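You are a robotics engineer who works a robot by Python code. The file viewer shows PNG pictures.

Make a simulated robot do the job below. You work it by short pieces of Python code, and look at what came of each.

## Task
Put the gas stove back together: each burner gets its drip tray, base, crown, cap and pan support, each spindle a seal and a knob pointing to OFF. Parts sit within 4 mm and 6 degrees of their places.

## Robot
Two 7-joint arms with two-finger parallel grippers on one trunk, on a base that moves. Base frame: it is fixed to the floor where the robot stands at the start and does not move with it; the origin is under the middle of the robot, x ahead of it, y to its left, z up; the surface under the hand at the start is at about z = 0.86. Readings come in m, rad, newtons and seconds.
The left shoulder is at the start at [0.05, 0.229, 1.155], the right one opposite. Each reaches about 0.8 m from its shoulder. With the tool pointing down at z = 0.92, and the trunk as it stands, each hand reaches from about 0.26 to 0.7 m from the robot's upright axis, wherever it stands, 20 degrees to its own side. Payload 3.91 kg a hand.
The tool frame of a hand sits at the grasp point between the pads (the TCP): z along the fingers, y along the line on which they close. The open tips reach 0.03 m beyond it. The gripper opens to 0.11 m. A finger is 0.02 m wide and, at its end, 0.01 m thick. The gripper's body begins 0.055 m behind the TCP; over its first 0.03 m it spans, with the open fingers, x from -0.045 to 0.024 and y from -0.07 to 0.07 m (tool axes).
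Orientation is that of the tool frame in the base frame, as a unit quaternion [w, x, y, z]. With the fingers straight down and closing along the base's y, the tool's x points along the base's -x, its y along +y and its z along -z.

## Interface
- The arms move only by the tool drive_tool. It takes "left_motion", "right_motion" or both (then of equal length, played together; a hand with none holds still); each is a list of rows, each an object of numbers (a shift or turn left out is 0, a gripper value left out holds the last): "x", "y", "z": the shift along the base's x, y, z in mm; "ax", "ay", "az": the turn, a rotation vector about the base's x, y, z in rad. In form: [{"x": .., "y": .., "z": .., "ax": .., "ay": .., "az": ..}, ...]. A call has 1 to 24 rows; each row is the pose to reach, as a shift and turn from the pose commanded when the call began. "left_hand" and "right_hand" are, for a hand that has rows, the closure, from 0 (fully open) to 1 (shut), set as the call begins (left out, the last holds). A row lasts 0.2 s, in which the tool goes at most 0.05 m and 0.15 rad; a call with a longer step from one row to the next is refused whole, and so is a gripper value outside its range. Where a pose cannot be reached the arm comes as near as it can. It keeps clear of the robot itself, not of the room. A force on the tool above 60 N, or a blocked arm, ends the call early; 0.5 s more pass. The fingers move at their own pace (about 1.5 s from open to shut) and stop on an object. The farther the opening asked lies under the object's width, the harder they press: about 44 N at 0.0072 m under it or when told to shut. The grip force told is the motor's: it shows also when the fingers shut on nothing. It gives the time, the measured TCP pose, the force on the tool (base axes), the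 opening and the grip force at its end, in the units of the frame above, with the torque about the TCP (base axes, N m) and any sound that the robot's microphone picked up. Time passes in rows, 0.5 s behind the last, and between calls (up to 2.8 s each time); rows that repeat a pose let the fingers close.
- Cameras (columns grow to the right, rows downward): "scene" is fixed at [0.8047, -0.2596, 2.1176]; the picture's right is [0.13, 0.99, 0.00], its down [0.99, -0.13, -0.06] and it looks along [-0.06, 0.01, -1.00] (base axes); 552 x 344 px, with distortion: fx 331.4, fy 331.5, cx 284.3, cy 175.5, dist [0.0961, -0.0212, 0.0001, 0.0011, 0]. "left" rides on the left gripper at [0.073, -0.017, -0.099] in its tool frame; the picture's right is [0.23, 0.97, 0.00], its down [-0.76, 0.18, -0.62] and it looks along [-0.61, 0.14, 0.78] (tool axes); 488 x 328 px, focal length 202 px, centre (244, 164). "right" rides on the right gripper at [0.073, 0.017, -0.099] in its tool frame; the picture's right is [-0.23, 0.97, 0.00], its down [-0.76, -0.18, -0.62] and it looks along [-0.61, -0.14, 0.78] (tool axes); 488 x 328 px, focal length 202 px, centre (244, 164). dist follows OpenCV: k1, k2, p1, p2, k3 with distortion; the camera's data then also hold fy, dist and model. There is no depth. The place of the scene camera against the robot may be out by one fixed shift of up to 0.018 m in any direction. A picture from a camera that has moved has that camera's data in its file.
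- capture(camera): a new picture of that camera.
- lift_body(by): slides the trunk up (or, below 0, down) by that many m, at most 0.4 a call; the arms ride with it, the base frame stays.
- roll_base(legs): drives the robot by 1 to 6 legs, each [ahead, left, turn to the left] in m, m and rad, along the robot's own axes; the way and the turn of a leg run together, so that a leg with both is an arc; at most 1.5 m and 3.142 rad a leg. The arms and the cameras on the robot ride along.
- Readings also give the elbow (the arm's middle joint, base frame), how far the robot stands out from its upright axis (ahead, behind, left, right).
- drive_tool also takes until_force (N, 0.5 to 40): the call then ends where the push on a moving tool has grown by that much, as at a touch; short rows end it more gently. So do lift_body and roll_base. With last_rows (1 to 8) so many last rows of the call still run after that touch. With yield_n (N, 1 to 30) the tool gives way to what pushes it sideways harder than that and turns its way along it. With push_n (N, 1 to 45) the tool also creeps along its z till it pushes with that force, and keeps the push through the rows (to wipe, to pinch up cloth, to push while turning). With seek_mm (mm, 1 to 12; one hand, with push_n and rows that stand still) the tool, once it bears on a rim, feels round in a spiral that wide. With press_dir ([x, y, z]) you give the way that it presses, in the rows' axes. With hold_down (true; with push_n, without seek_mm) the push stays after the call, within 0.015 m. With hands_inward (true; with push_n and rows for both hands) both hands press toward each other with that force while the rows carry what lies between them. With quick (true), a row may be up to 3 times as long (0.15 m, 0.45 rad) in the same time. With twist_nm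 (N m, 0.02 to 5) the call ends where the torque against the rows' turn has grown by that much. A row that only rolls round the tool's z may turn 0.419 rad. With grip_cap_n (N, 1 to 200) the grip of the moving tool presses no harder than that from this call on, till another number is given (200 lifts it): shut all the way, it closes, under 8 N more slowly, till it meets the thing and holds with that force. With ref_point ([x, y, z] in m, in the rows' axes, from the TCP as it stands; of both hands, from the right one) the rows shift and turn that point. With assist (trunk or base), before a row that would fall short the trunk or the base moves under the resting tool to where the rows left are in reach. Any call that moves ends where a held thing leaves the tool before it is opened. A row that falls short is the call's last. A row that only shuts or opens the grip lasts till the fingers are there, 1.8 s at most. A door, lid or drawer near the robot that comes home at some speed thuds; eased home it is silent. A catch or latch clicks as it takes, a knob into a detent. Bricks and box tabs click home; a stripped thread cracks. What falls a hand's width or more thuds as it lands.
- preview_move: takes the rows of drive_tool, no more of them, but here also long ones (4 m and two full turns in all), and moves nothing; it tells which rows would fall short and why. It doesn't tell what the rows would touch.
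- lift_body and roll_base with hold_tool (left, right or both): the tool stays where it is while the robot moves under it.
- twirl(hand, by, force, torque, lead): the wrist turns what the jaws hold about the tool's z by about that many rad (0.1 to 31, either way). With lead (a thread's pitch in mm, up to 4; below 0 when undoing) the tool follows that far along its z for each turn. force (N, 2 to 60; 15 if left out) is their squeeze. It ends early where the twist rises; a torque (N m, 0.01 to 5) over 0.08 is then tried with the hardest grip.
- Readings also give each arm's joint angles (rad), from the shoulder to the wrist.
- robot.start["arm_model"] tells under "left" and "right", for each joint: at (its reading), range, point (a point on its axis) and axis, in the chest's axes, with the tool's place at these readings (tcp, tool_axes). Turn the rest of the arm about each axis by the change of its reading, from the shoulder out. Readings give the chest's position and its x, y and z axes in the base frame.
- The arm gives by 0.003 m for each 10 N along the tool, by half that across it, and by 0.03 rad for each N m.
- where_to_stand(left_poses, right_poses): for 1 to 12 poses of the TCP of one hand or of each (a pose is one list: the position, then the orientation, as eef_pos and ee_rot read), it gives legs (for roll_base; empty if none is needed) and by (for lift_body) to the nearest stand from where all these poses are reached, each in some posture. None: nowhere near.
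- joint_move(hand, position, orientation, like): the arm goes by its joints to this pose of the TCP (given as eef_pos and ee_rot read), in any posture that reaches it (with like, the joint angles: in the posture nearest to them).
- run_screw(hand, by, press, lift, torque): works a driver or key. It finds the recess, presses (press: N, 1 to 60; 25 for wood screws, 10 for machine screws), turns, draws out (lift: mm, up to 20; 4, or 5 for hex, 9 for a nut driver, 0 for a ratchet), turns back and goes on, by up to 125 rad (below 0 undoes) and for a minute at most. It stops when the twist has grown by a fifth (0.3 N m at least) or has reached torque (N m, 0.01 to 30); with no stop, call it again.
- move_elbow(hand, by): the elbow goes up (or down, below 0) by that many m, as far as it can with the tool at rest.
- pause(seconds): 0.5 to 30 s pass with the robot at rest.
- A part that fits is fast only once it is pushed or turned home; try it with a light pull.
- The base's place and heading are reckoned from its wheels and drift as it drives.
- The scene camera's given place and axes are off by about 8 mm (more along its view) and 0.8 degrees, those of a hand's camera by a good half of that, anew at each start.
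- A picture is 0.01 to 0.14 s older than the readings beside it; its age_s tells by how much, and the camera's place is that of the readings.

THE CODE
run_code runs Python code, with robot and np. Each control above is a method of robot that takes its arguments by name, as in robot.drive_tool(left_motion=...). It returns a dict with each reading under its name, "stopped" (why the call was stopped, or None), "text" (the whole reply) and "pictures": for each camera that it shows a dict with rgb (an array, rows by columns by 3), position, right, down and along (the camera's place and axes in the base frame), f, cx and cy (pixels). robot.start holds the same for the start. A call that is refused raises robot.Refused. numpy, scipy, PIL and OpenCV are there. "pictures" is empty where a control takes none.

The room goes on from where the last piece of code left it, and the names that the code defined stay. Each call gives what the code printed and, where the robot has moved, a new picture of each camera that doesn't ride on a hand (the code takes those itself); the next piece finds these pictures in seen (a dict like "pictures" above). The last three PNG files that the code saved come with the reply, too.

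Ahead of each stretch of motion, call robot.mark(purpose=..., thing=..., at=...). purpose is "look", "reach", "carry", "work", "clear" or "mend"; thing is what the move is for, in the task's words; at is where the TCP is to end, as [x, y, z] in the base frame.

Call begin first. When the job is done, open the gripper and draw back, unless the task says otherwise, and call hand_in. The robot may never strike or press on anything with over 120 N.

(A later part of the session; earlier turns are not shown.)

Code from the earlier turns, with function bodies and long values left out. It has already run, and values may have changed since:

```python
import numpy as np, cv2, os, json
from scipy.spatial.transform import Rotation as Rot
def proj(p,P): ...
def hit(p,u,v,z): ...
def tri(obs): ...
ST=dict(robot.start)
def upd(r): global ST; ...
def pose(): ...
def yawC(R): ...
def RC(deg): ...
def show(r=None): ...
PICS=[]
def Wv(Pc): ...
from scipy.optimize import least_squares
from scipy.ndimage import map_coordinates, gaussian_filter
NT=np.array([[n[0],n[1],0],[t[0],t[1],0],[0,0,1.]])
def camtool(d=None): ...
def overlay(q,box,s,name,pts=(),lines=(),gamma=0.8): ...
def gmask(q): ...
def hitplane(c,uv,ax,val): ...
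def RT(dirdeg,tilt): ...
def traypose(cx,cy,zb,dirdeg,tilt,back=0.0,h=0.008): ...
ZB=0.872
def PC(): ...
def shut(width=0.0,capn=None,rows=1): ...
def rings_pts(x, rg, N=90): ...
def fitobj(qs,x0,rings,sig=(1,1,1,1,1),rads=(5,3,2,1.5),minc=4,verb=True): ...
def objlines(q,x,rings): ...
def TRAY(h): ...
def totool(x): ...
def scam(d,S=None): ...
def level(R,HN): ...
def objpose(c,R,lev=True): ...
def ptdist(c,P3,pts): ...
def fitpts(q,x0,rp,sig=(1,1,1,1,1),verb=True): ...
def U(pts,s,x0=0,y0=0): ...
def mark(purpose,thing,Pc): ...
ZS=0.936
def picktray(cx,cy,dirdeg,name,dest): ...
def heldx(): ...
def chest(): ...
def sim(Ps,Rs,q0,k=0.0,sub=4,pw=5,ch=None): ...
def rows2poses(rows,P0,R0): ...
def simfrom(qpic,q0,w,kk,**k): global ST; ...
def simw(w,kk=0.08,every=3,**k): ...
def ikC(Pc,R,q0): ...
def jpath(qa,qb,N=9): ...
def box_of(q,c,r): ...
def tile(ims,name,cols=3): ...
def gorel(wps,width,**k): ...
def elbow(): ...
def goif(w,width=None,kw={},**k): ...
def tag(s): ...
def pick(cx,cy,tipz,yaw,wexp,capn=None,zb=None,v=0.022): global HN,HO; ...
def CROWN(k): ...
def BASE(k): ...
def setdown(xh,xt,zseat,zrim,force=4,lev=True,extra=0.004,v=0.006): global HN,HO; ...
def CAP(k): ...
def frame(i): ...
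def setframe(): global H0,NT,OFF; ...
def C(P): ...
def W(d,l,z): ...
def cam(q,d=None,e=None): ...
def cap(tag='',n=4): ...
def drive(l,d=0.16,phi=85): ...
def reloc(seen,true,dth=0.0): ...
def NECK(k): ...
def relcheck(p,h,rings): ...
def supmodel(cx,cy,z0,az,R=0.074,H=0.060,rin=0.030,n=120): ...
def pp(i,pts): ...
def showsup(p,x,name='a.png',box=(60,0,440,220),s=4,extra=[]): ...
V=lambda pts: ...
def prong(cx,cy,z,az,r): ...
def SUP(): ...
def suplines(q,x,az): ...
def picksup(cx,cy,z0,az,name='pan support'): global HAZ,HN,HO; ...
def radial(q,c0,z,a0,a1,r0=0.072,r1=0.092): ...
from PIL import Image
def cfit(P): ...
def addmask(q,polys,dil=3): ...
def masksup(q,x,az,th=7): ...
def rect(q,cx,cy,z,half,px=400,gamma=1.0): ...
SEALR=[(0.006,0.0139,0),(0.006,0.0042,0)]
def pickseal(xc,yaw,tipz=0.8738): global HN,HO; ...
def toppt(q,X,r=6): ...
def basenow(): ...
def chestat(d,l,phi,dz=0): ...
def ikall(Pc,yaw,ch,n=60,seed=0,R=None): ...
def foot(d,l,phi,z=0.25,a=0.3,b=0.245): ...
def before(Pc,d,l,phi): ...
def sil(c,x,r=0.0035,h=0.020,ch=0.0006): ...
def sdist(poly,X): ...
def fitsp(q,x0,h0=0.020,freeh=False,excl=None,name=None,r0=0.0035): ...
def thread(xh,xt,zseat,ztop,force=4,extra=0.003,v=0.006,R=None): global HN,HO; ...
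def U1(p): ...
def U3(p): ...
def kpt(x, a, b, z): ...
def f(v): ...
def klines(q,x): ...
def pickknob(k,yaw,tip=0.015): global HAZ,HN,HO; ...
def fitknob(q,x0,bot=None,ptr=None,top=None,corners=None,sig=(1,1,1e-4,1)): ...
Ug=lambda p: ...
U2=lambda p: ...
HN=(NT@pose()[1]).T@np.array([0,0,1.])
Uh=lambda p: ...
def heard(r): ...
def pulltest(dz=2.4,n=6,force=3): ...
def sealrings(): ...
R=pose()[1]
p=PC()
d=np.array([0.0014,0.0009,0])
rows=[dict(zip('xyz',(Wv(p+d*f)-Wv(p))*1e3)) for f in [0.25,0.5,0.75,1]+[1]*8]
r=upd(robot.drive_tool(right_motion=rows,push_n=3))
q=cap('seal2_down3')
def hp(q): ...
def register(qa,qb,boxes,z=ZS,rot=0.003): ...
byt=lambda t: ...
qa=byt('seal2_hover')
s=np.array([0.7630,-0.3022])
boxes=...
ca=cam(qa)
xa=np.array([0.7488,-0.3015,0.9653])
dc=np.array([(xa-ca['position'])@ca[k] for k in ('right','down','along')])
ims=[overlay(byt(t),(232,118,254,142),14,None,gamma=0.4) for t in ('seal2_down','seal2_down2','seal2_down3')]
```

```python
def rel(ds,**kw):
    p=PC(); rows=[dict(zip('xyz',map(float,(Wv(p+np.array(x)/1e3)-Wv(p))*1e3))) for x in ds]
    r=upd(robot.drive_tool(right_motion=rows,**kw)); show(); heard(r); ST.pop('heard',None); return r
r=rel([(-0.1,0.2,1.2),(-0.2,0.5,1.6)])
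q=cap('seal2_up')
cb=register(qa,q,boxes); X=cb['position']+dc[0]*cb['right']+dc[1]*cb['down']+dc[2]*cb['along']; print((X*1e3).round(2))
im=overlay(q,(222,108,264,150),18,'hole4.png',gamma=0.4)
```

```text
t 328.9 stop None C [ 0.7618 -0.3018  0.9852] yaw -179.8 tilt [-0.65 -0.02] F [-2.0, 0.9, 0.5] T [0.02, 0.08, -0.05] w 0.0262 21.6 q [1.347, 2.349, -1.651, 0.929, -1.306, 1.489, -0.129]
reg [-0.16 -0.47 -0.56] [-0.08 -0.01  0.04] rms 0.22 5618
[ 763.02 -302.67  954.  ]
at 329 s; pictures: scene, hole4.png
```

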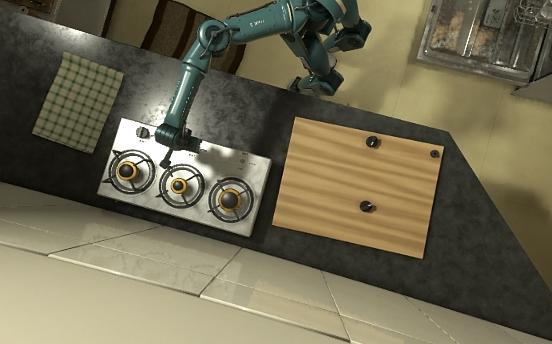

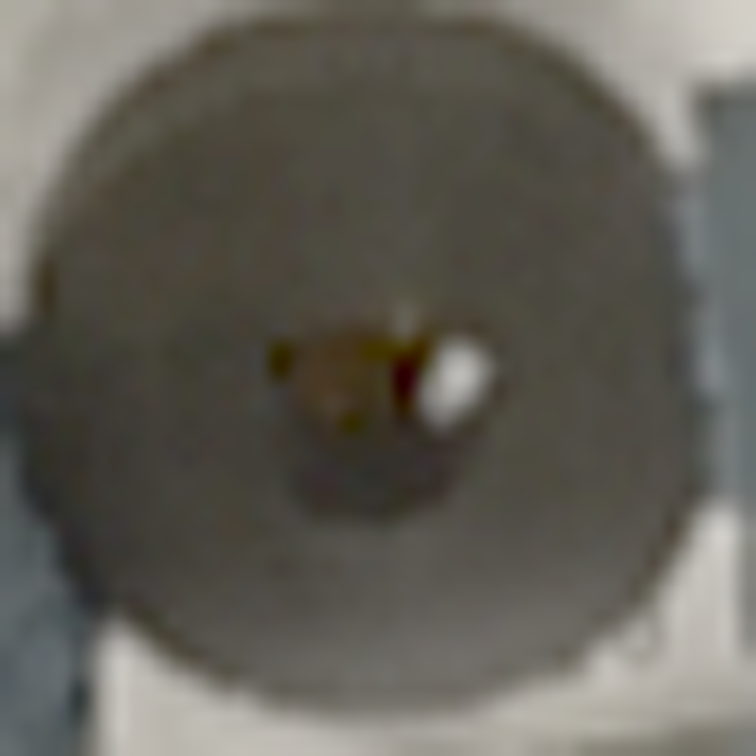

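```python
r=rel([(-0.5,0,0),(-0.9,0,-0.5),(-0.9,0,-3),(-0.9,0,-7),(-0.9,0,-12),(-0.9,0,-17),(-0.9,0,-20),(-0.9,0,-22)],until_force=6)
print(heldx())
q=cap('seal2_down4')
cb=register(qa,q,boxes); X=cb['position']+dc[0]*cb['right']+dc[1]*cb['down']+dc[2]*cb['along']; print((X*1e3).round(2))
im=overlay(q,(195,80,295,165),10,'seal2_down4.png',gamma=0.6)
```

```text
t 331.3 stop stopped in row 8 (right hand): the force on the tool changed by as much as was asked; the commanded pose now lies on the row's line, as far along as the tool got C [ 0.7614 -0.3026  0.9657] yaw -180.0 tilt [-0.42  0.03] F [-0.2, 0.8, 2.0] T [-0.02, -0.03, -0.01] w 0.0262 21.6 q [1.384, 2.353, -1.7, 0.944, -1.312, 1.447, -0.122]
[ 0.76205523 -0.30277251  0.93494562  0.00117116  0.00431003]
reg [ 0.22  0.38 -0.48] [-0.07  0.01  0.07] rms 0.26 3394
[ 762.38 -302.41  934.96]
at 331 s; pictures: scene, seal2_down4.png
```

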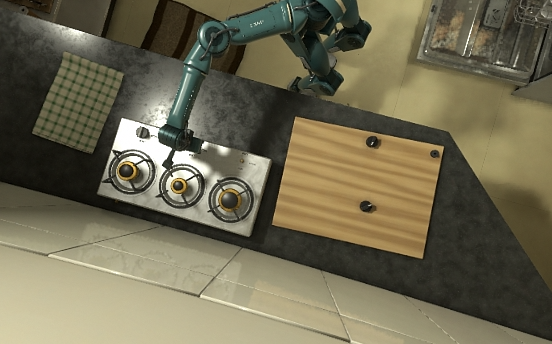

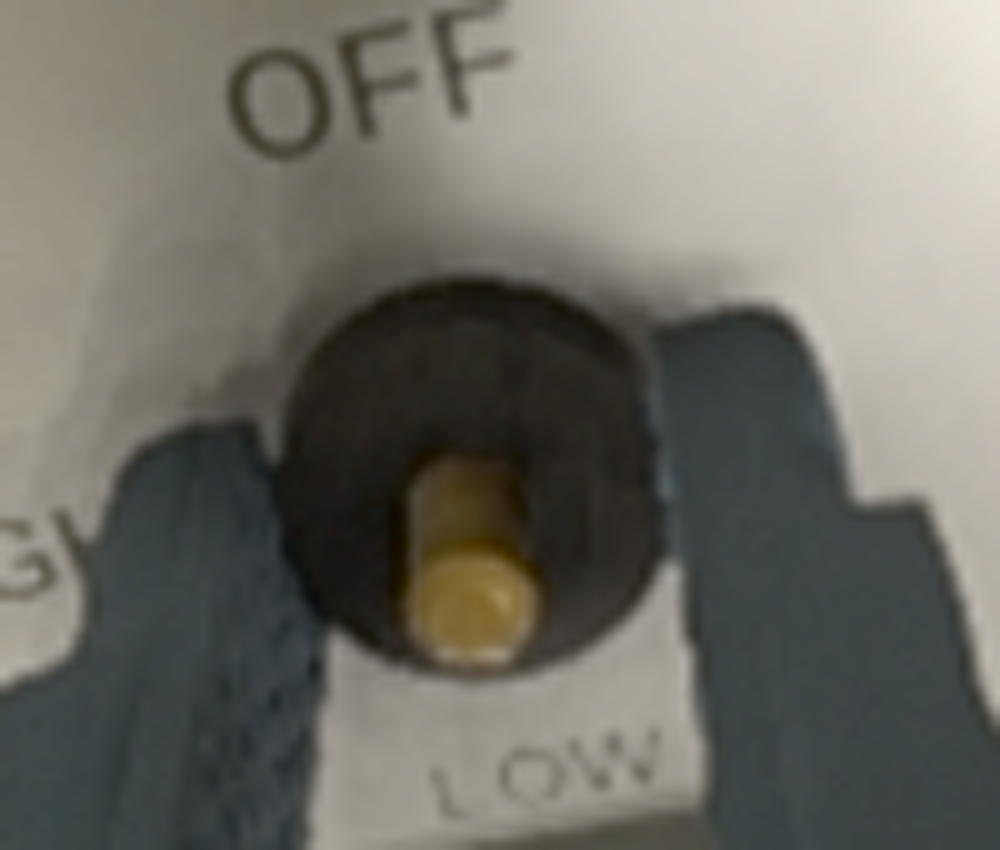

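```python
p=PC(); tgt=np.array([p[0],p[1],1.006])
mark('clear','seal',tgt)
r=gorel([(tgt,-180)],0.036,v=0.03); heard(r)
q=cap('seal2_rel')
im1=overlay(q,(195,70,295,155),8,'seal2_rel.png',gamma=0.6)
c=(0.5655,0.319); y2=-191.5
mark('reach','knob',(c[0],c[1],0.917))
w=[((0.755,-0.22,1.025),-181),((0.70,0.06,1.02),-186),((c[0]+0.02,c[1]-0.04,0.99),-191),((c[0],c[1],0.96),y2)]
o=simw(w,every=3,v=0.044)
r=goif(w,width=0.028,v=0.044)
q=cap('knob2_pre',n=8); QK2b=q
im=overlay(q,(200,60,290,145),10,'knob2_prez.png',gamma=0.5)
```

```text
t 332.9 stop None C [ 0.7615 -0.3019  1.0057] yaw -180.0 tilt [0.12 0.26] F [0.1, 0.2, -0.6] T [0.01, 0.02, 0.0] w 0.0363 0.0 q [1.297, 2.365, -1.604, 0.935, -1.278, 1.506, -0.133]
[[ 1.28  2.38 -1.59  0.99 -1.27  1.5  -0.09  0.46 -0.25  1.21  0.  ]
 [ 1.17  2.42 -1.47  1.39 -1.24  1.46  0.31  0.45 -0.24  1.24  0.  ]
 [ 1.06  2.35 -1.34  1.68 -1.24  1.4   0.73  0.48 -0.22  1.26  0.  ]
 [ 0.94  2.15 -1.12  1.81 -1.27  1.4   1.13  0.52 -0.18  1.25  0.  ]
 [ 0.82  1.87 -0.86  1.9  -1.39  1.48  1.57  0.57 -0.12  1.22  0.  ]
 [ 0.85  1.38 -0.7   1.84 -1.65  1.75  1.9   0.6  -0.01  1.12  0.  ]
 [ 0.89  1.25 -0.75  1.79 -1.74  1.77  1.95  0.6   0.03  1.1   0.  ]]
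rows 18 min elbow z 1.095 max err 0.0002 max dq 0.17
rows 18 min elbow z 1.095 max err 0.0002 max dq 0.17
18 rows: every row is in reach
t 337.0 stop None C [0.5663 0.319  0.9601] yaw 168.4 tilt [-0.19 -0.02] F [-0.3, -0.2, -0.4] T [-0.04, -0.04, 0.01] w 0.0283 0.1 q [0.946, 1.265, -0.829, 1.782, -1.712, 1.744, 1.951]
at 337 s; pictures: scene, seal2_rel.png, knob2_prez.png
```

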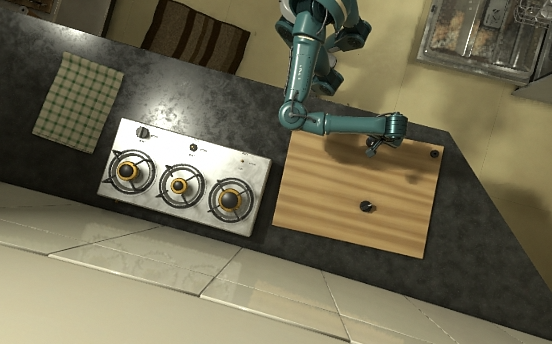

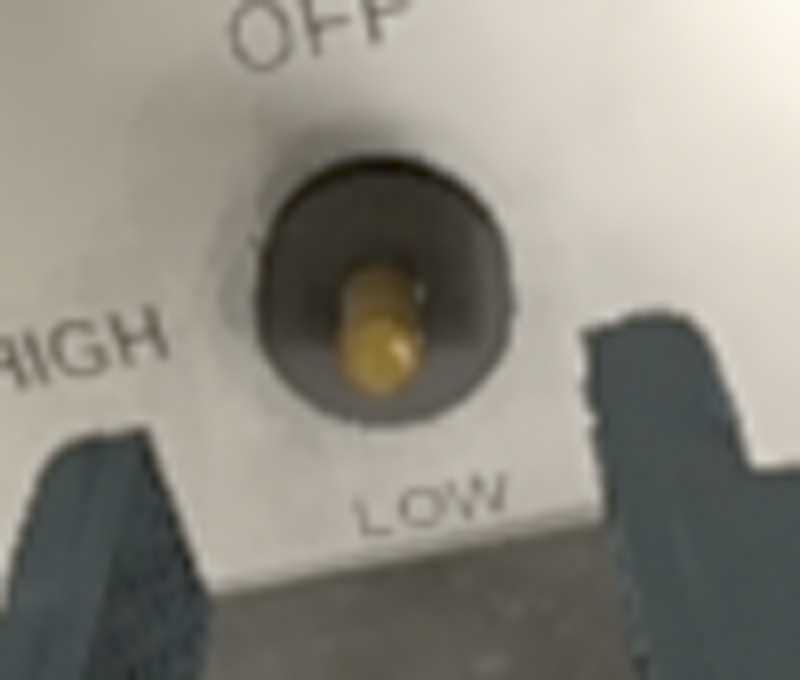

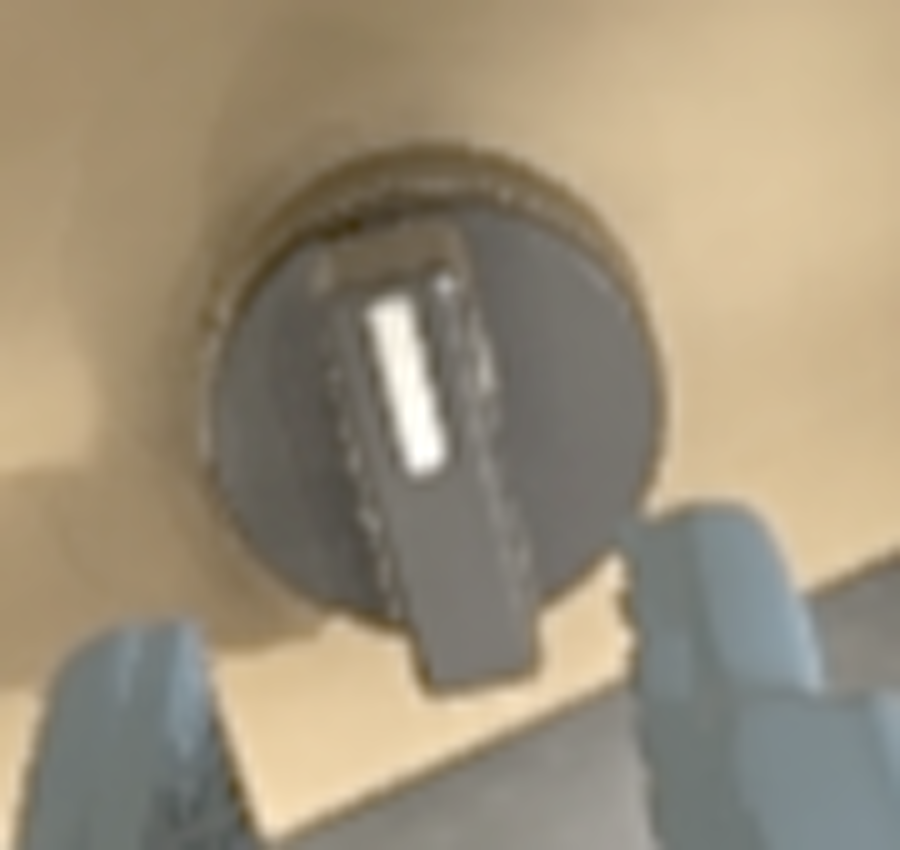

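```python
Uk=lambda p:U(p,10,200,60)
k2=fitknob(q,np.r_[c[0],c[1],ZB,np.radians(-11.5)],bot=Uk([(250,230),(330,168),(430,142),(520,160),(600,215),(645,290)]),top=Uk([(200,420),(225,520),(300,600),(380,633),(580,585),(640,515),(668,410)]),ptr=Uk([(388,298),(428,475)]),corners=[((-1,1),Uk([(428,697)])[0]),((-1,-1),Uk([(545,673)])[0])])
pickknob(k2,np.degrees(k2[3])-180)
q=cap('knob2_grip',n=8); QKG2=q
im=overlay(q,(190,75,300,185),9,'knob2_grip.png',gamma=0.5)
```

```text
knob [565.3 318.8 872. ] az -11.0 res [-0.3  0.1 -0.   0.1  0.2  0.3 -0.  -0.3 -0.2 -0.1  0.3  0.3  0.1 -0.5  0.6 -0.3 -0.8 -0.3  0.3 -0.4  0.2]
t 339.3 stop None C [0.5636 0.3181 0.9179] yaw 169.0 tilt [0.14 0.13] F [0.6, 0.2, -0.3] T [0.02, -0.01, -0.01] w 0.0283 0.1 q [0.86, 1.265, -0.867, 1.784, -1.765, 1.628, 1.944]
t 340.0 stop None C [0.5636 0.3181 0.9179] yaw 169.0 tilt [0.14 0.13] F [0.1, -0.1, -0.3] T [0.0, -0.02, 0.01] w 0.0107 43.4 q [0.86, 1.265, -0.867, 1.784, -1.765, 1.628, 1.944]
object in tool frame [ 1.4 -1.1 45.9]
at 340 s; pictures: scene, knob2_grip.png
```

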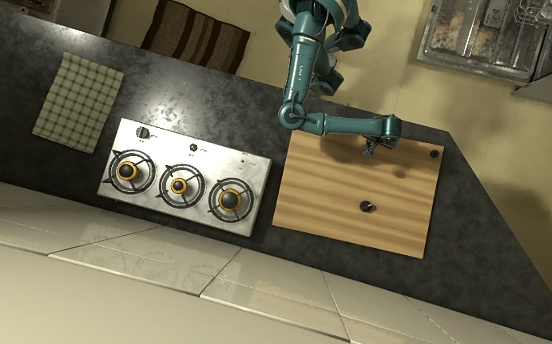

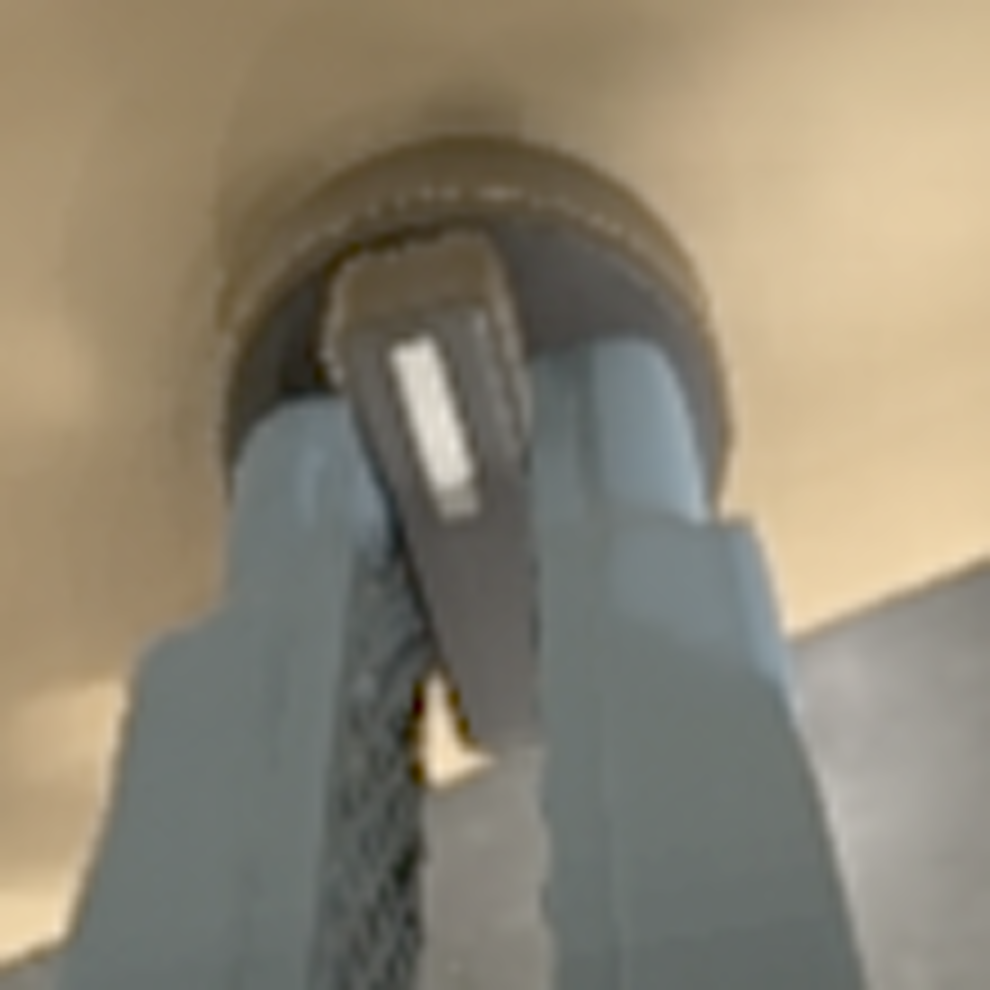

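```python
h=heldx(); kx=np.r_[h[:3],np.radians(yawC(pose()[1])+180-360)]
kw_=dict(bot=Ug([(280,220),(370,155),(470,135),(570,155),(650,210),(705,290)]),ptr=Ug([(412,341),(460,517)]),corners=[((-1,1),Ug([(464,750)])[0])])
kx1=fitknob(q,kx+[0,0,0.0003,0],sig=(1,1,0.0007,1),**kw_); kx2=fitknob(q,kx,sig=(1,1,0.01,1),**kw_)
def tocam(q,X): c=cam(q); return np.array([(np.asarray(X[:3])-c['position'])@c[k] for k in ('right','down','along')])
def fromcam(c,d): return c['position']+d[0]*c['right']+d[1]*c['down']+d[2]*c['along']
dk=tocam(q,kx1); print((dk*1e3).round(1),(totool(np.r_[kx1[:3],0,0])[0]*1e3).round(1))
HO=totool(np.r_[kx1[:3],0,0])[0]; HO[1]=0
daz=np.degrees(kx1[3])-(yawC(pose()[1])+180-360); print('pointer against tool',daz)
s=np.array([0.7624,-0.3022]); YK=-180.4
Rk=level(RC(YK),HN)
hov=objpose((s[0]-0.022,s[1],0.970),Rk,False)
mark('carry','knob',(s[0],s[1],0.987))
p=PC()
w=[((p[0],p[1],0.975),-191),((0.61,0.24,1.02),-189),((0.70,0.02,1.04),-185),((0.735,-0.22,1.04),-181),hov]
o=simw(w,every=3,v=0.044)
r=goif(w,v=0.044)
q=cap('knob2_hover',n=8); QKH2=q
kx=np.r_[fromcam(cam(q),dk),np.radians(yawC(pose()[1])+180)]; print(kx)
im=overlay(q,(208,55,283,140),12,'knob2_hoverz.png',lines=klines(q,kx),gamma=0.55)
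```

```text
knob [564.1 318.4 872.2] az -10.3 res [-0.1 -0.2 -0.2 -0.1  0.3  0.3 -0.3  0.  -0.  -0.4 -0.3  0.2]
knob [564.  318.4 872. ] az -10.3 res [-0.1 -0.3 -0.3 -0.1  0.3  0.3 -0.3 -0.  -0.  -0.4 -0.3  0.1]
[ -1.1 -35.3 155.5] [ 0.4 -0.4 45.7]
pointer against tool 0.6249746990281224
[[ 0.88  1.27 -0.86  1.79 -1.75  1.65  1.95  0.6   0.02  1.1   0.  ]
 [ 0.96  1.51 -0.79  1.86 -1.55  1.74  1.81  0.6  -0.04  1.15  0.  ]
 [ 0.96  1.96 -0.95  1.91 -1.35  1.54  1.45  0.56 -0.14  1.22  0.  ]
 [ 1.05  2.24 -1.16  1.81 -1.27  1.48  1.03  0.5  -0.2   1.25  0.  ]
 [ 1.15  2.42 -1.34  1.66 -1.26  1.49  0.62  0.45 -0.24  1.25  0.  ]
 [ 1.22  2.49 -1.47  1.35 -1.28  1.52  0.2   0.44 -0.26  1.24  0.  ]
 [ 1.29  2.46 -1.57  1.07 -1.3   1.52 -0.08  0.44 -0.26  1.22  0.  ]
 [ 1.29  2.46 -1.57  1.07 -1.3   1.52 -0.08  0.44 -0.26  1.22  0.  ]]
rows 19 min elbow z 1.097 max err 0.0002 max dq 0.16
rows 19 min elbow z 1.097 max err 0.0002 max dq 0.16
19 rows: every row is in reach
t 344.3 stop None C [ 0.7422 -0.3021  1.015 ] yaw 179.5 tilt [0.03 0.12] F [-0.2, -0.2, 0.6] T [0.03, 0.03, 0.0] w 0.0107 43.7 q [1.323, 2.449, -1.564, 1.058, -1.33, 1.531, -0.073]
[ 0.74257829 -0.30170921  0.9688666   6.27368722]
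at 344 s; pictures: scene, knob2_hoverz.png
```

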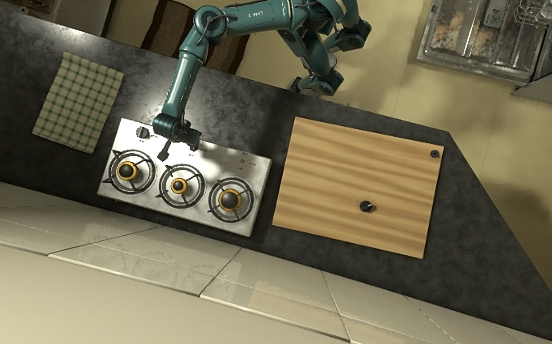

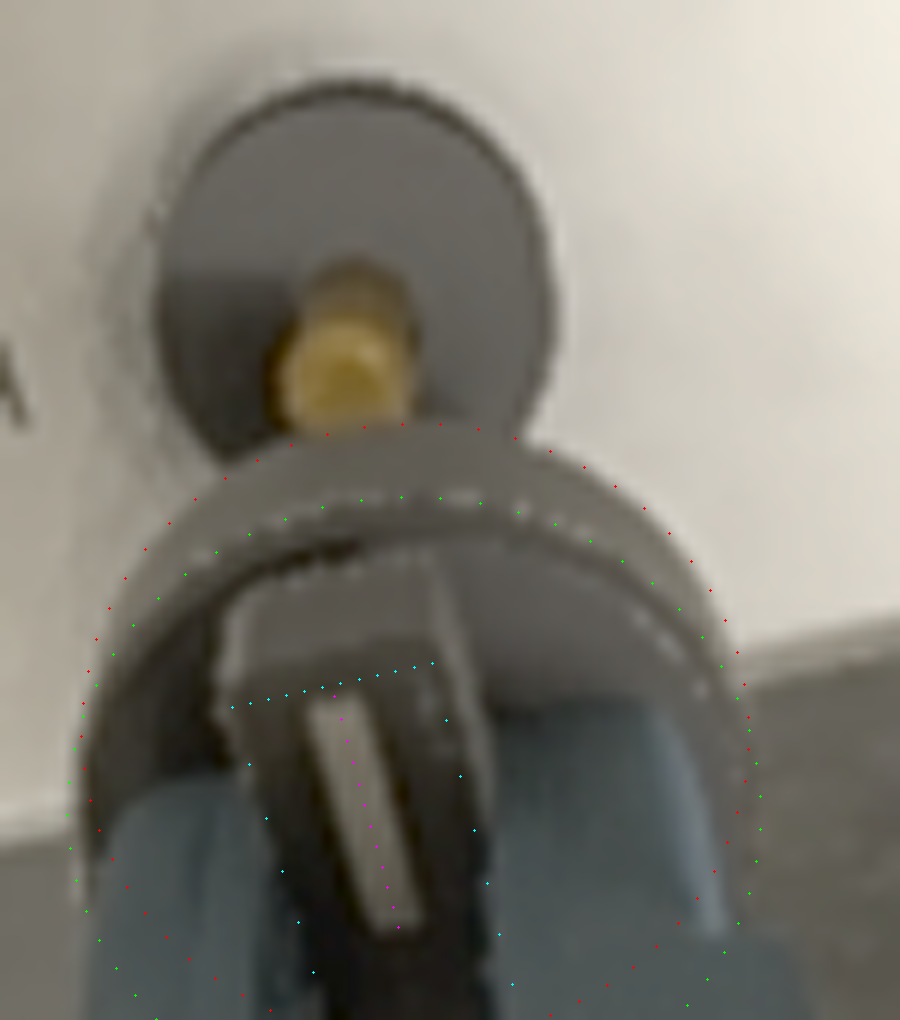

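```python
u=Uh([(347,383)])[0]; sp=hit(cam(q),u[0],u[1],0.955); print('direct: delta',((sp-kx[:3])*1e3).round(2))
cb=register(qa,q,boxes); kb=fromcam(cb,dk); print('registered knob',(kb*1e3).round(2),'tip',(hit(cb,u[0],u[1],0.9545)*1e3).round(2))
q4=byt('seal2_down4'); c4=register(qa,q4,boxes); u4=U([(472,608)],10,195,80)[0]
q5=byt('seal2_rel'); c5=register(qa,q5,boxes); u5=U([(383,355)],8,195,70)[0]
print(tri([(cb,u),(c4,u4),(c5,u5)]))
```

```text
direct: delta [ 19.7   -0.37 -13.87]
reg [ 0.59 -0.16 -1.18] [ 0.02 -0.01  0.05] rms 0.27 6335
registered knob [ 743.18 -301.89  967.67] tip [ 763.09 -302.31  954.5 ]
reg [ 0.22  0.38 -0.48] [-0.07  0.01  0.07] rms 0.26 3394
reg [ 0.18 -0.32 -0.28] [-0.06  0.02  0.07] rms 0.34 6071
(array([ 0.7632797 , -0.30248813,  0.95484724]), [array([ 0.1, -0.2]), array([ 0. , -0.1]), array([-0.2,  0.2])])
at 344 s; pictures: none, as the robot has not moved
```

```python
h=thread(np.r_[kx[:3],heldx()[3:]],(kx[0]+0.0197,kx[1]-0.0004),0.942,0.955,force=5,v=0.005); print(ST.pop('heard',None))
q=cap('knob2_down',n=8)
cb=register(qa,q,boxes); print('registered knob',(fromcam(cb,dk)*1e3).round(2))
im=overlay(q,(180,55,310,175),7,'knob2_down.png',gamma=0.6)
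```

```text
t 347.0 stop stopped in row 11 (right hand): the force on the tool changed by as much as was asked; the commanded pose now lies on the row's line, as far along as the tool got C [ 0.7605 -0.3022  0.9896] yaw 179.5 tilt [0.16 0.03] F [-0.7, 0.3, -0.2] T [-0.06, 0.02, -0.02] w 0.0107 43.9 q [1.367, 2.368, -1.627, 0.955, -1.335, 1.494, -0.105]
part at [ 760.9 -301.9  943.5] seat 942.0 tilt [-0.1 -0. ]
snap
reg [ 0.47  0.87 -0.48] [ 0.    0.   -0.01] rms 0.26 6307
registered knob [ 761.14 -301.77  942.61]
at 347 s; pictures: scene, knob2_down.png
```

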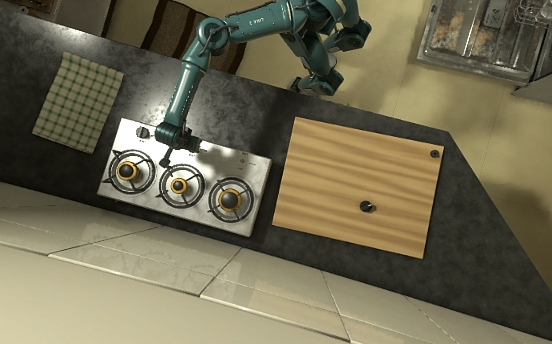

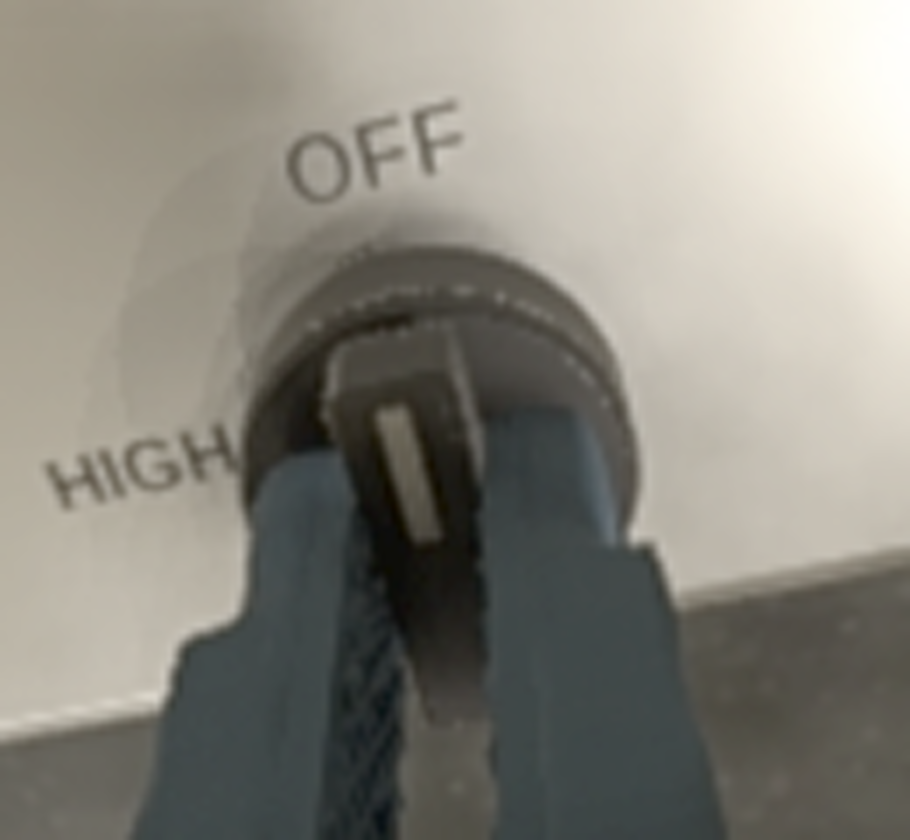

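```python
mark('work','knob',PC()+[0,0,0.001])
p0=PC(); r=pulltest()
assert r['stopped'] and PC()[2]-p0[2]<0.0015
p=PC(); tgt=np.array([p[0]-0.003,p[1],1.035])
mark('clear','knob',tgt)
r=gorel([((p[0],p[1],1.012),-180.4),(tgt,-180.4)],0.028,v=0.03); heard(r)
q=cap('knob2_rel',n=8); QKR2=q
im=rect(q,0.7622,-0.302,0.9425+0.027,0.04,px=600,gamma=0.7).copy(); cv2.drawMarker(im,(300,300),(255,0,0),cv2.MARKER_CROSS,600,1); Image.fromarray(im).save('knob2_rect.png')
for l,d,phi in [(0.14,0.06,75)]:
    ch=chestat(d,l,phi)
    for P_,y_ in [((0.551,0.546,0.904),-180),((0.808,0.355,0.917),-50),((0.808,0.355,0.917),-230),((0.765,-0.121,0.967),-180),((0.743,-0.121,1.015),-180)]:
        o=ikall(P_,y_,ch,n=60); 
        o=o[(abs(o[:,0]-1.2)<0.5)&(o[:,2]<0)&(o[:,4]<0)] if len(o) else o
        print(P_,y_,o[:1].round(2))
```

```text
t 348.0 stop stopped in row 3 (right hand): the force on the tool changed by as much as was asked; the commanded pose now lies on the row's line, as far along as the tool got C [ 0.7605 -0.3022  0.9897] yaw 179.5 tilt [0.03 0.12] F [-1.0, 0.6, -0.3] T [-0.03, 0.03, -0.01] w 0.0107 44.0 q [1.365, 2.368, -1.627, 0.955, -1.335, 1.494, -0.105]
rose [0.  0.  0.1]
t 349.6 stop None C [ 0.7569 -0.3025  1.0351] yaw 179.5 tilt [0.16 0.03] F [1.1, 0.7, 0.9] T [-0.01, 0.02, -0.04] w 0.0277 0.1 q [1.267, 2.389, -1.525, 0.948, -1.297, 1.566, -0.113]
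(0.551, 0.546, 0.904) -180 [[ 0.86  0.77 -0.6   1.4  -2.15  1.86  1.61  0.55  0.26  1.02]]
(0.808, 0.355, 0.917) -50 [[ 0.71  1.21 -0.39  0.95 -2.    1.69 -1.42  0.6   0.14  1.08]]
(0.808, 0.355, 0.917) -230 [[ 1.55  1.35 -1.73  0.95 -1.47  1.42  1.77  0.61  0.14  1.15]]
(0.765, -0.121, 0.967) -180 [[ 1.61  2.37 -1.55  1.17 -1.61  1.6   0.1   0.46 -0.13  1.15]]
(0.743, -0.121, 1.015) -180 [[ 1.51  2.45 -1.44  1.27 -1.55  1.68  0.14  0.44 -0.14  1.17]]
at 350 s; pictures: scene, knob2_rect.png
```

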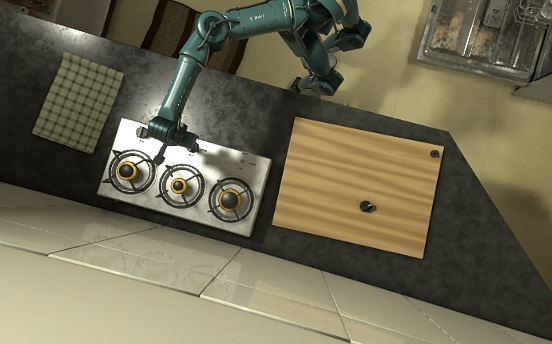

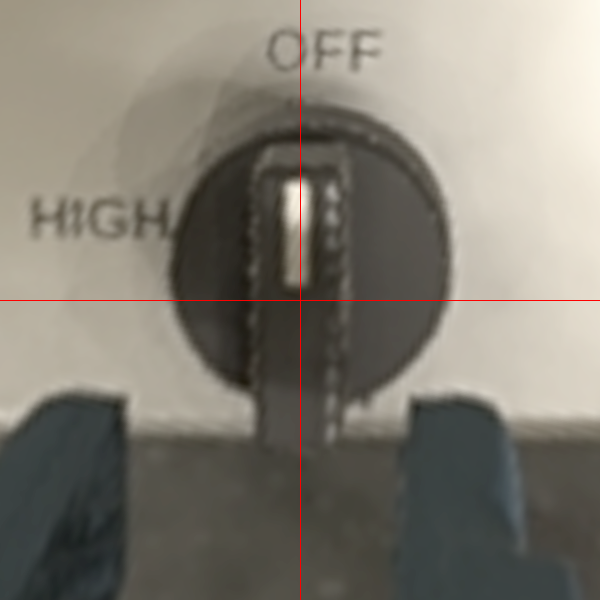

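```python
c=(0.550,0.547)
mark('reach','seal',(c[0],c[1],0.904))
r=drive(0.15,0.06,75)
q=cap('s3_pass'); QP3=q
x3=fitsp(q,(0.7645,-0.121),h0=0.0192)
im=overlay(q,(0,0,488,328),2,'s3_pass.png',lines=[sil(cam(q),x3,x3[2],x3[3])])
w=[((0.735,0.10,1.03),-178),((c[0]+0.025,c[1]-0.05,0.98),-171),((c[0],c[1],0.94),-170)]
o=simw(w,every=3,v=0.044)
r=goif(w,width=0.044,v=0.044)
q=cap('seal3_pre')
xc=fitobj(q,(c[0],c[1],ZB),SEALR,sig=(1,1,1e-4,1e-3,1e-3),rads=(8,5,3,2,1.5))
im=overlay(q,(0,0,488,328),2,'seal3_pre.png',lines=objlines(q,xc,SEALR))
QSE3=q
```

```text
base [0.0651 0.1567] 75.18 None
t 351.2 stop None C [ 0.761  -0.1682  1.0346] yaw 179.7 tilt [ 0.19 -0.08] F [0.3, 0.2, -0.1] T [-0.04, 0.02, 0.04] w 0.0277 0.1 q [1.267, 2.389, -1.525, 0.951, -1.299, 1.562, -0.119]
spindle [ 765.2  -120.9     3.35   19.2 ]
[[ 1.26  2.4  -1.52  1.   -1.29  1.55 -0.08  0.46 -0.11  1.22  0.  ]
 [ 1.19  2.43 -1.45  1.41 -1.27  1.49  0.29  0.46 -0.11  1.24  0.  ]
 [ 1.09  2.31 -1.31  1.64 -1.26  1.45  0.64  0.49 -0.08  1.25  0.  ]
 [ 1.    2.13 -1.15  1.84 -1.3   1.42  0.99  0.53 -0.04  1.25  0.  ]
 [ 0.9   1.8  -0.91  1.88 -1.43  1.53  1.33  0.58  0.03  1.2   0.  ]
 [ 0.98  1.32 -0.81  1.74 -1.68  1.78  1.53  0.61  0.15  1.12  0.  ]
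 [ 1.09  0.97 -0.93  1.5  -1.86  1.78  1.56  0.58  0.25  1.08  0.  ]
 [ 1.1   0.95 -0.95  1.48 -1.86  1.76  1.56  0.58  0.25  1.08  0.  ]]
rows 20 min elbow z 1.079 max err 0.0002 max dq 0.17
rows 20 min elbow z 1.079 max err 0.0002 max dq 0.17
20 rows: every row is in reach
t 355.8 stop None C [0.5503 0.5473 0.9391] yaw -170.1 tilt [-0.11  0.2 ] F [0.2, -0.5, 0.2] T [0.02, 0.01, -0.02] w 0.0438 0.1 q [1.107, 0.958, -0.967, 1.489, -1.85, 1.754, 1.564]
fit [551.8 548.6 872. ] tilt [0. 0.] sd [0.1 0.1 0.1] [0.1 0.1] n 173 med 0.12
at 356 s; pictures: scene, s3_pass.png, seal3_pre.png
```

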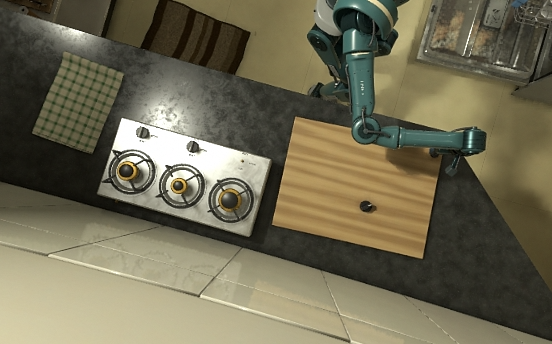

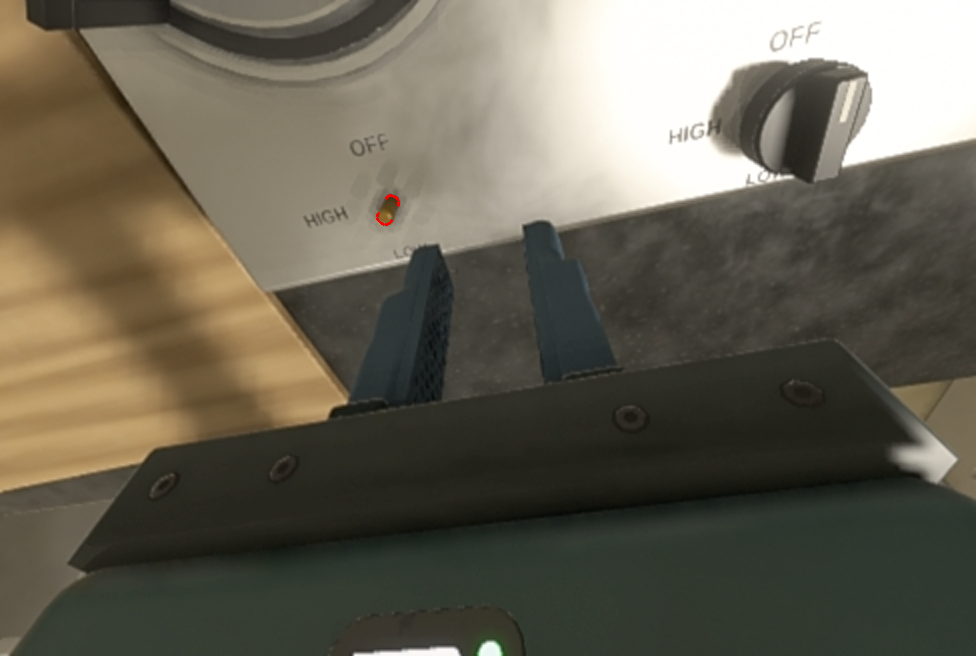

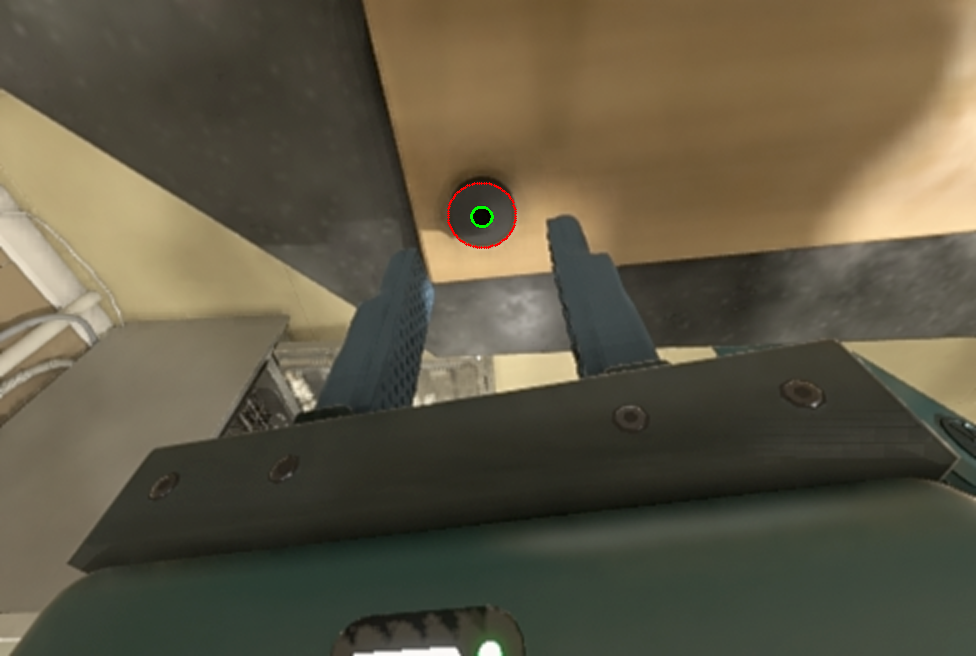

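```python
pickseal(xc,-170,tipz=0.8735)
q=cap('seal3_grip',n=8)
xh=fitobj(q,heldx(),SEALR,sig=(0.003,0.003,0.0007,0.02,0.02),rads=(4,3,2,1.5))
u=proj(cam(q),xh[:3]); im=overlay(q,(u[0]-45,u[1]-35,u[0]+45,u[1]+40),10,'seal3_grip.png',lines=objlines(q,xh,SEALR),gamma=0.5)
print((totool(xh)[0]*1e3).round(1))
# depth from apparent size, for all three seals
for t in ('seal1_grip','seal2_grip','seal3_grip'):
    qq=byt(t); c_=cam(qq); X0=fromcam(c_,dc)
    y=np.degrees(np.arctan2(c_['along'][1],c_['along'][0]))
    x=fitobj(qq,X0,[(0.006,0.0042,0),(0.0,0.0139,0,y+180-60,y+180+60),(0.006,0.0139,0,y-50,y+50)],sig=(0.003,0.003,0.003,0.002,0.002),rads=(3,2,1.5),verb=False)
    print(t,(tocam(qq,x)*1e3).round(2),round(x[2]*1e3,1))
```

```text
t 357.7 stop None C [0.55   0.5472 0.9042] yaw -169.8 tilt [0.25 0.19] F [0.2, 0.3, 0.3] T [0.0, 0.0, -0.05] w 0.0438 0.0 q [1.051, 0.946, -0.99, 1.464, -1.887, 1.677, 1.543]
t 359.2 stop None C [0.55   0.5471 0.9041] yaw -169.5 tilt [0.25 0.19] F [-0.7, -0.1, -1.2] T [-0.02, -0.02, -0.01] w 0.0267 20.9 q [1.051, 0.946, -0.99, 1.464, -1.887, 1.677, 1.543]
object in tool frame [ 1.9 -1.1 32.1]
fit [550.3 548.1 872.7] tilt [0.3 0.8] sd [0.4 0.1 0.6] [1.  0.8] n 138 med 0.21
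[ 0.4 -0.9 31.4]
seal1_grip [ -0.86 -25.37 139.72] 875.1
seal2_grip [ -1.12 -25.76 139.92] 875.6
seal3_grip [ -0.78 -25.54 140.39] 875.9
at 359 s; pictures: scene, seal3_grip.png
```

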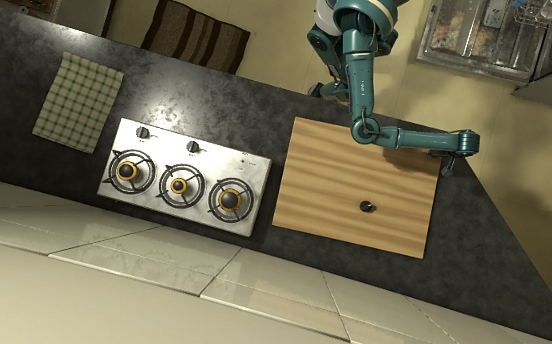

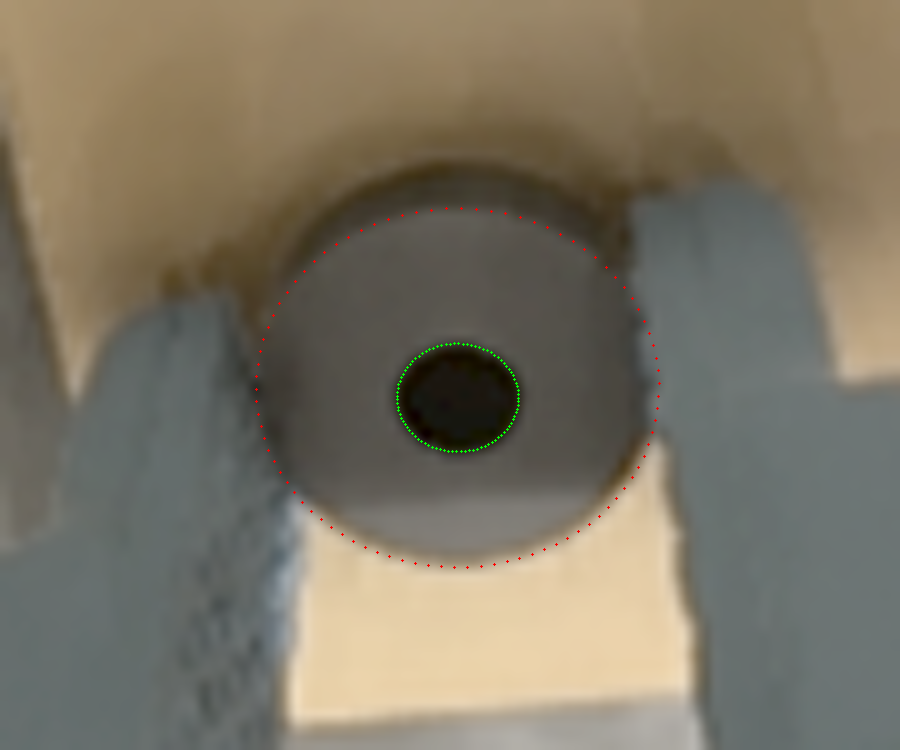

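```python
HO=np.array([0.0008,0.0,0.0304])
s=np.array([0.7655,-0.1209])
Rs=level(RC(-180),HN)
hov=objpose((s[0]-0.0145,s[1],0.967),Rs,False)
mark('carry','seal',(s[0],s[1],0.967))
p=PC()
w=[((p[0],p[1],0.95),-170),((0.59,0.46,1.0),-171),((0.72,0.16,1.025),-176),((0.75,-0.07,1.02),-180),hov]
o=simw(w,every=3,v=0.042)
r=goif(w,v=0.042)
q=cap('seal3_hover',n=8)
xh=fitobj(q,heldx(),sealrings(),sig=(0.003,0.003,0.0002,0.005,0.005),rads=(3,2,1.5,1))
ex=np.concatenate(objlines(q,xh,[(0,0.0145,0),(0.006,0.0145,0)]))
x3=fitsp(q,s,h0=0.0192,excl=ex)
print((totool(xh)[0]*1e3).round(1),(tocam(q,xh)*1e3).round(2),(dc*1e3).round(2))
im=overlay(q,(210,75,280,155),12,'seal3_hover.png',lines=objlines(q,xh,sealrings())+[sil(cam(q),x3,x3[2],x3[3])],gamma=0.6)
```

```text
[[ 1.07  0.96 -0.99  1.48 -1.87  1.7   1.55  0.58  0.25  1.07  0.  ]
 [ 1.13  1.19 -0.94  1.66 -1.71  1.8   1.55  0.6   0.19  1.11  0.  ]
 [ 1.06  1.6  -0.93  1.83 -1.53  1.69  1.42  0.6   0.08  1.16  0.  ]
 [ 1.05  1.97 -1.07  1.85 -1.38  1.53  1.14  0.56 -0.01  1.22  0.  ]
 [ 1.1   2.2  -1.23  1.74 -1.31  1.48  0.81  0.51 -0.07  1.24  0.  ]
 [ 1.17  2.38 -1.4   1.59 -1.29  1.46  0.5   0.47 -0.1   1.24  0.  ]
 [ 1.25  2.44 -1.53  1.32 -1.29  1.47  0.18  0.45 -0.12  1.23  0.  ]
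 [ 1.29  2.44 -1.6   1.22 -1.29  1.45  0.06  0.45 -0.12  1.22  0.  ]]
rows 21 min elbow z 1.073 max err 0.0002 max dq 0.14
rows 21 min elbow z 1.073 max err 0.0002 max dq 0.14
21 rows: every row is in reach
t 363.8 stop None C [ 0.7523 -0.1185  0.9981] yaw 179.7 tilt [0.28 0.05] F [0.0, 0.2, -0.1] T [0.0, -0.01, -0.01] w 0.0267 21.1 q [1.274, 2.438, -1.597, 1.215, -1.285, 1.443, 0.073]
fit [ 753.5 -119.1  967.7] tilt [-0.1 -0.1] sd [0.1 0.1 0.2] [0.3 0.3] n 206 med 0.13
spindle [ 765.7  -120.09    3.32   19.2 ]
[ 1.1  0.5 30.4] [ -0.81 -26.05 142.67] [ -1.06 -26.48 142.68]
at 364 s; pictures: scene, seal3_hover.png
```

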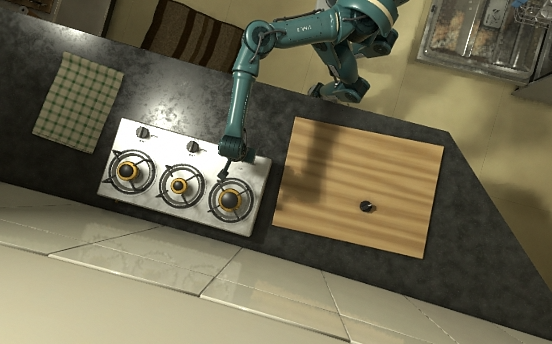

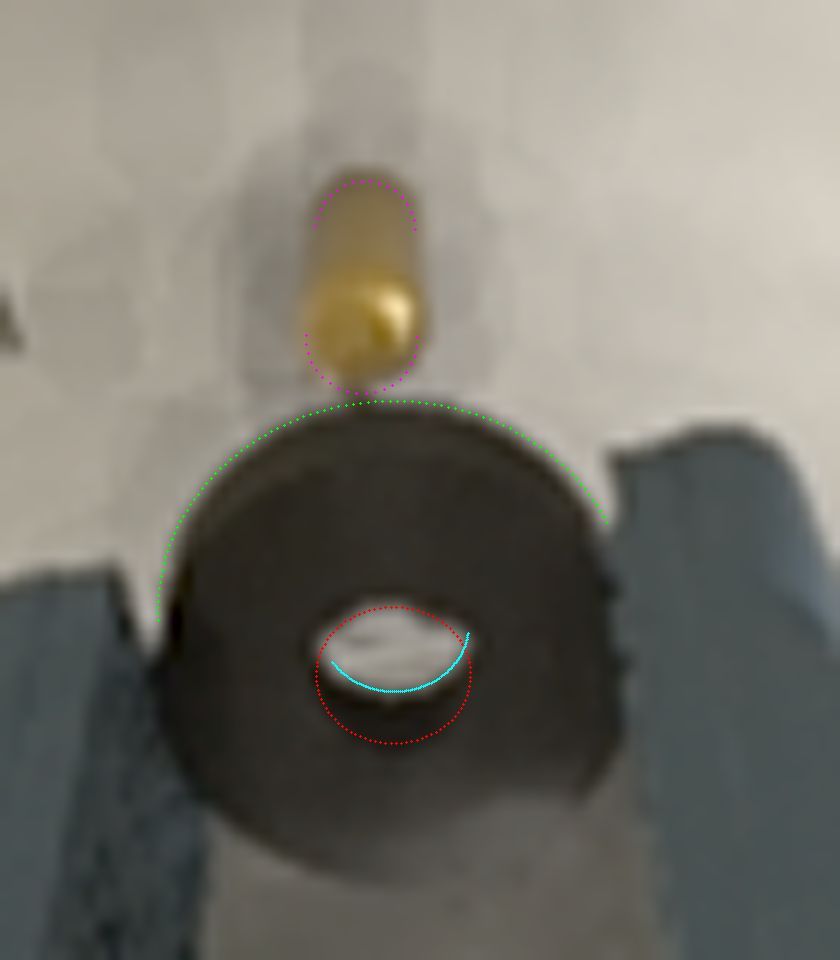

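```python
qa3=q; dc3=tocam(q,xh); T3=np.array([0.7661,-0.12025])
boxes3=[(T3[0]+0.022,T3[0]+0.033,T3[1]-0.011,T3[1]+0.011),(T3[0]-0.005,T3[0]+0.005,T3[1]+0.026,T3[1]+0.05),(T3[0]-0.005,T3[0]+0.005,T3[1]-0.152,T3[1]-0.131)]
d=(T3-xh[:2])*1e3; print(d)
r=rel([(d[0]*0.35,d[1]*0.35,-1),(d[0]*0.8,d[1]*0.8,-3),(d[0],d[1],-5.5),(d[0],d[1],-8.5)],until_force=4)
q=cap('seal3_above',n=8)
cb=register(qa3,q,boxes3); print((fromcam(cb,dc3)*1e3).round(2))
im=overlay(q,(222,108,264,150),18,'hole5.png',lines=[sil(cb,T3+[0.0004,0],0.0033,0.0188)],gamma=0.4)
```

```text
[12.62249363 -1.14512543]
t 365.0 stop None C [ 0.7638 -0.12    0.9894] yaw 179.7 tilt [0.28 0.05] F [-0.5, 0.7, -0.2] T [0.04, -0.01, -0.01] w 0.0267 21.1 q [1.29, 2.391, -1.618, 1.148, -1.285, 1.435, 0.051]
reg [ 0.51 -0.21 -0.7 ] [-0.08 -0.01 -0.04] rms 0.24 3991
[ 764.99 -119.88  958.57]
at 365 s; pictures: scene, hole5.png
```

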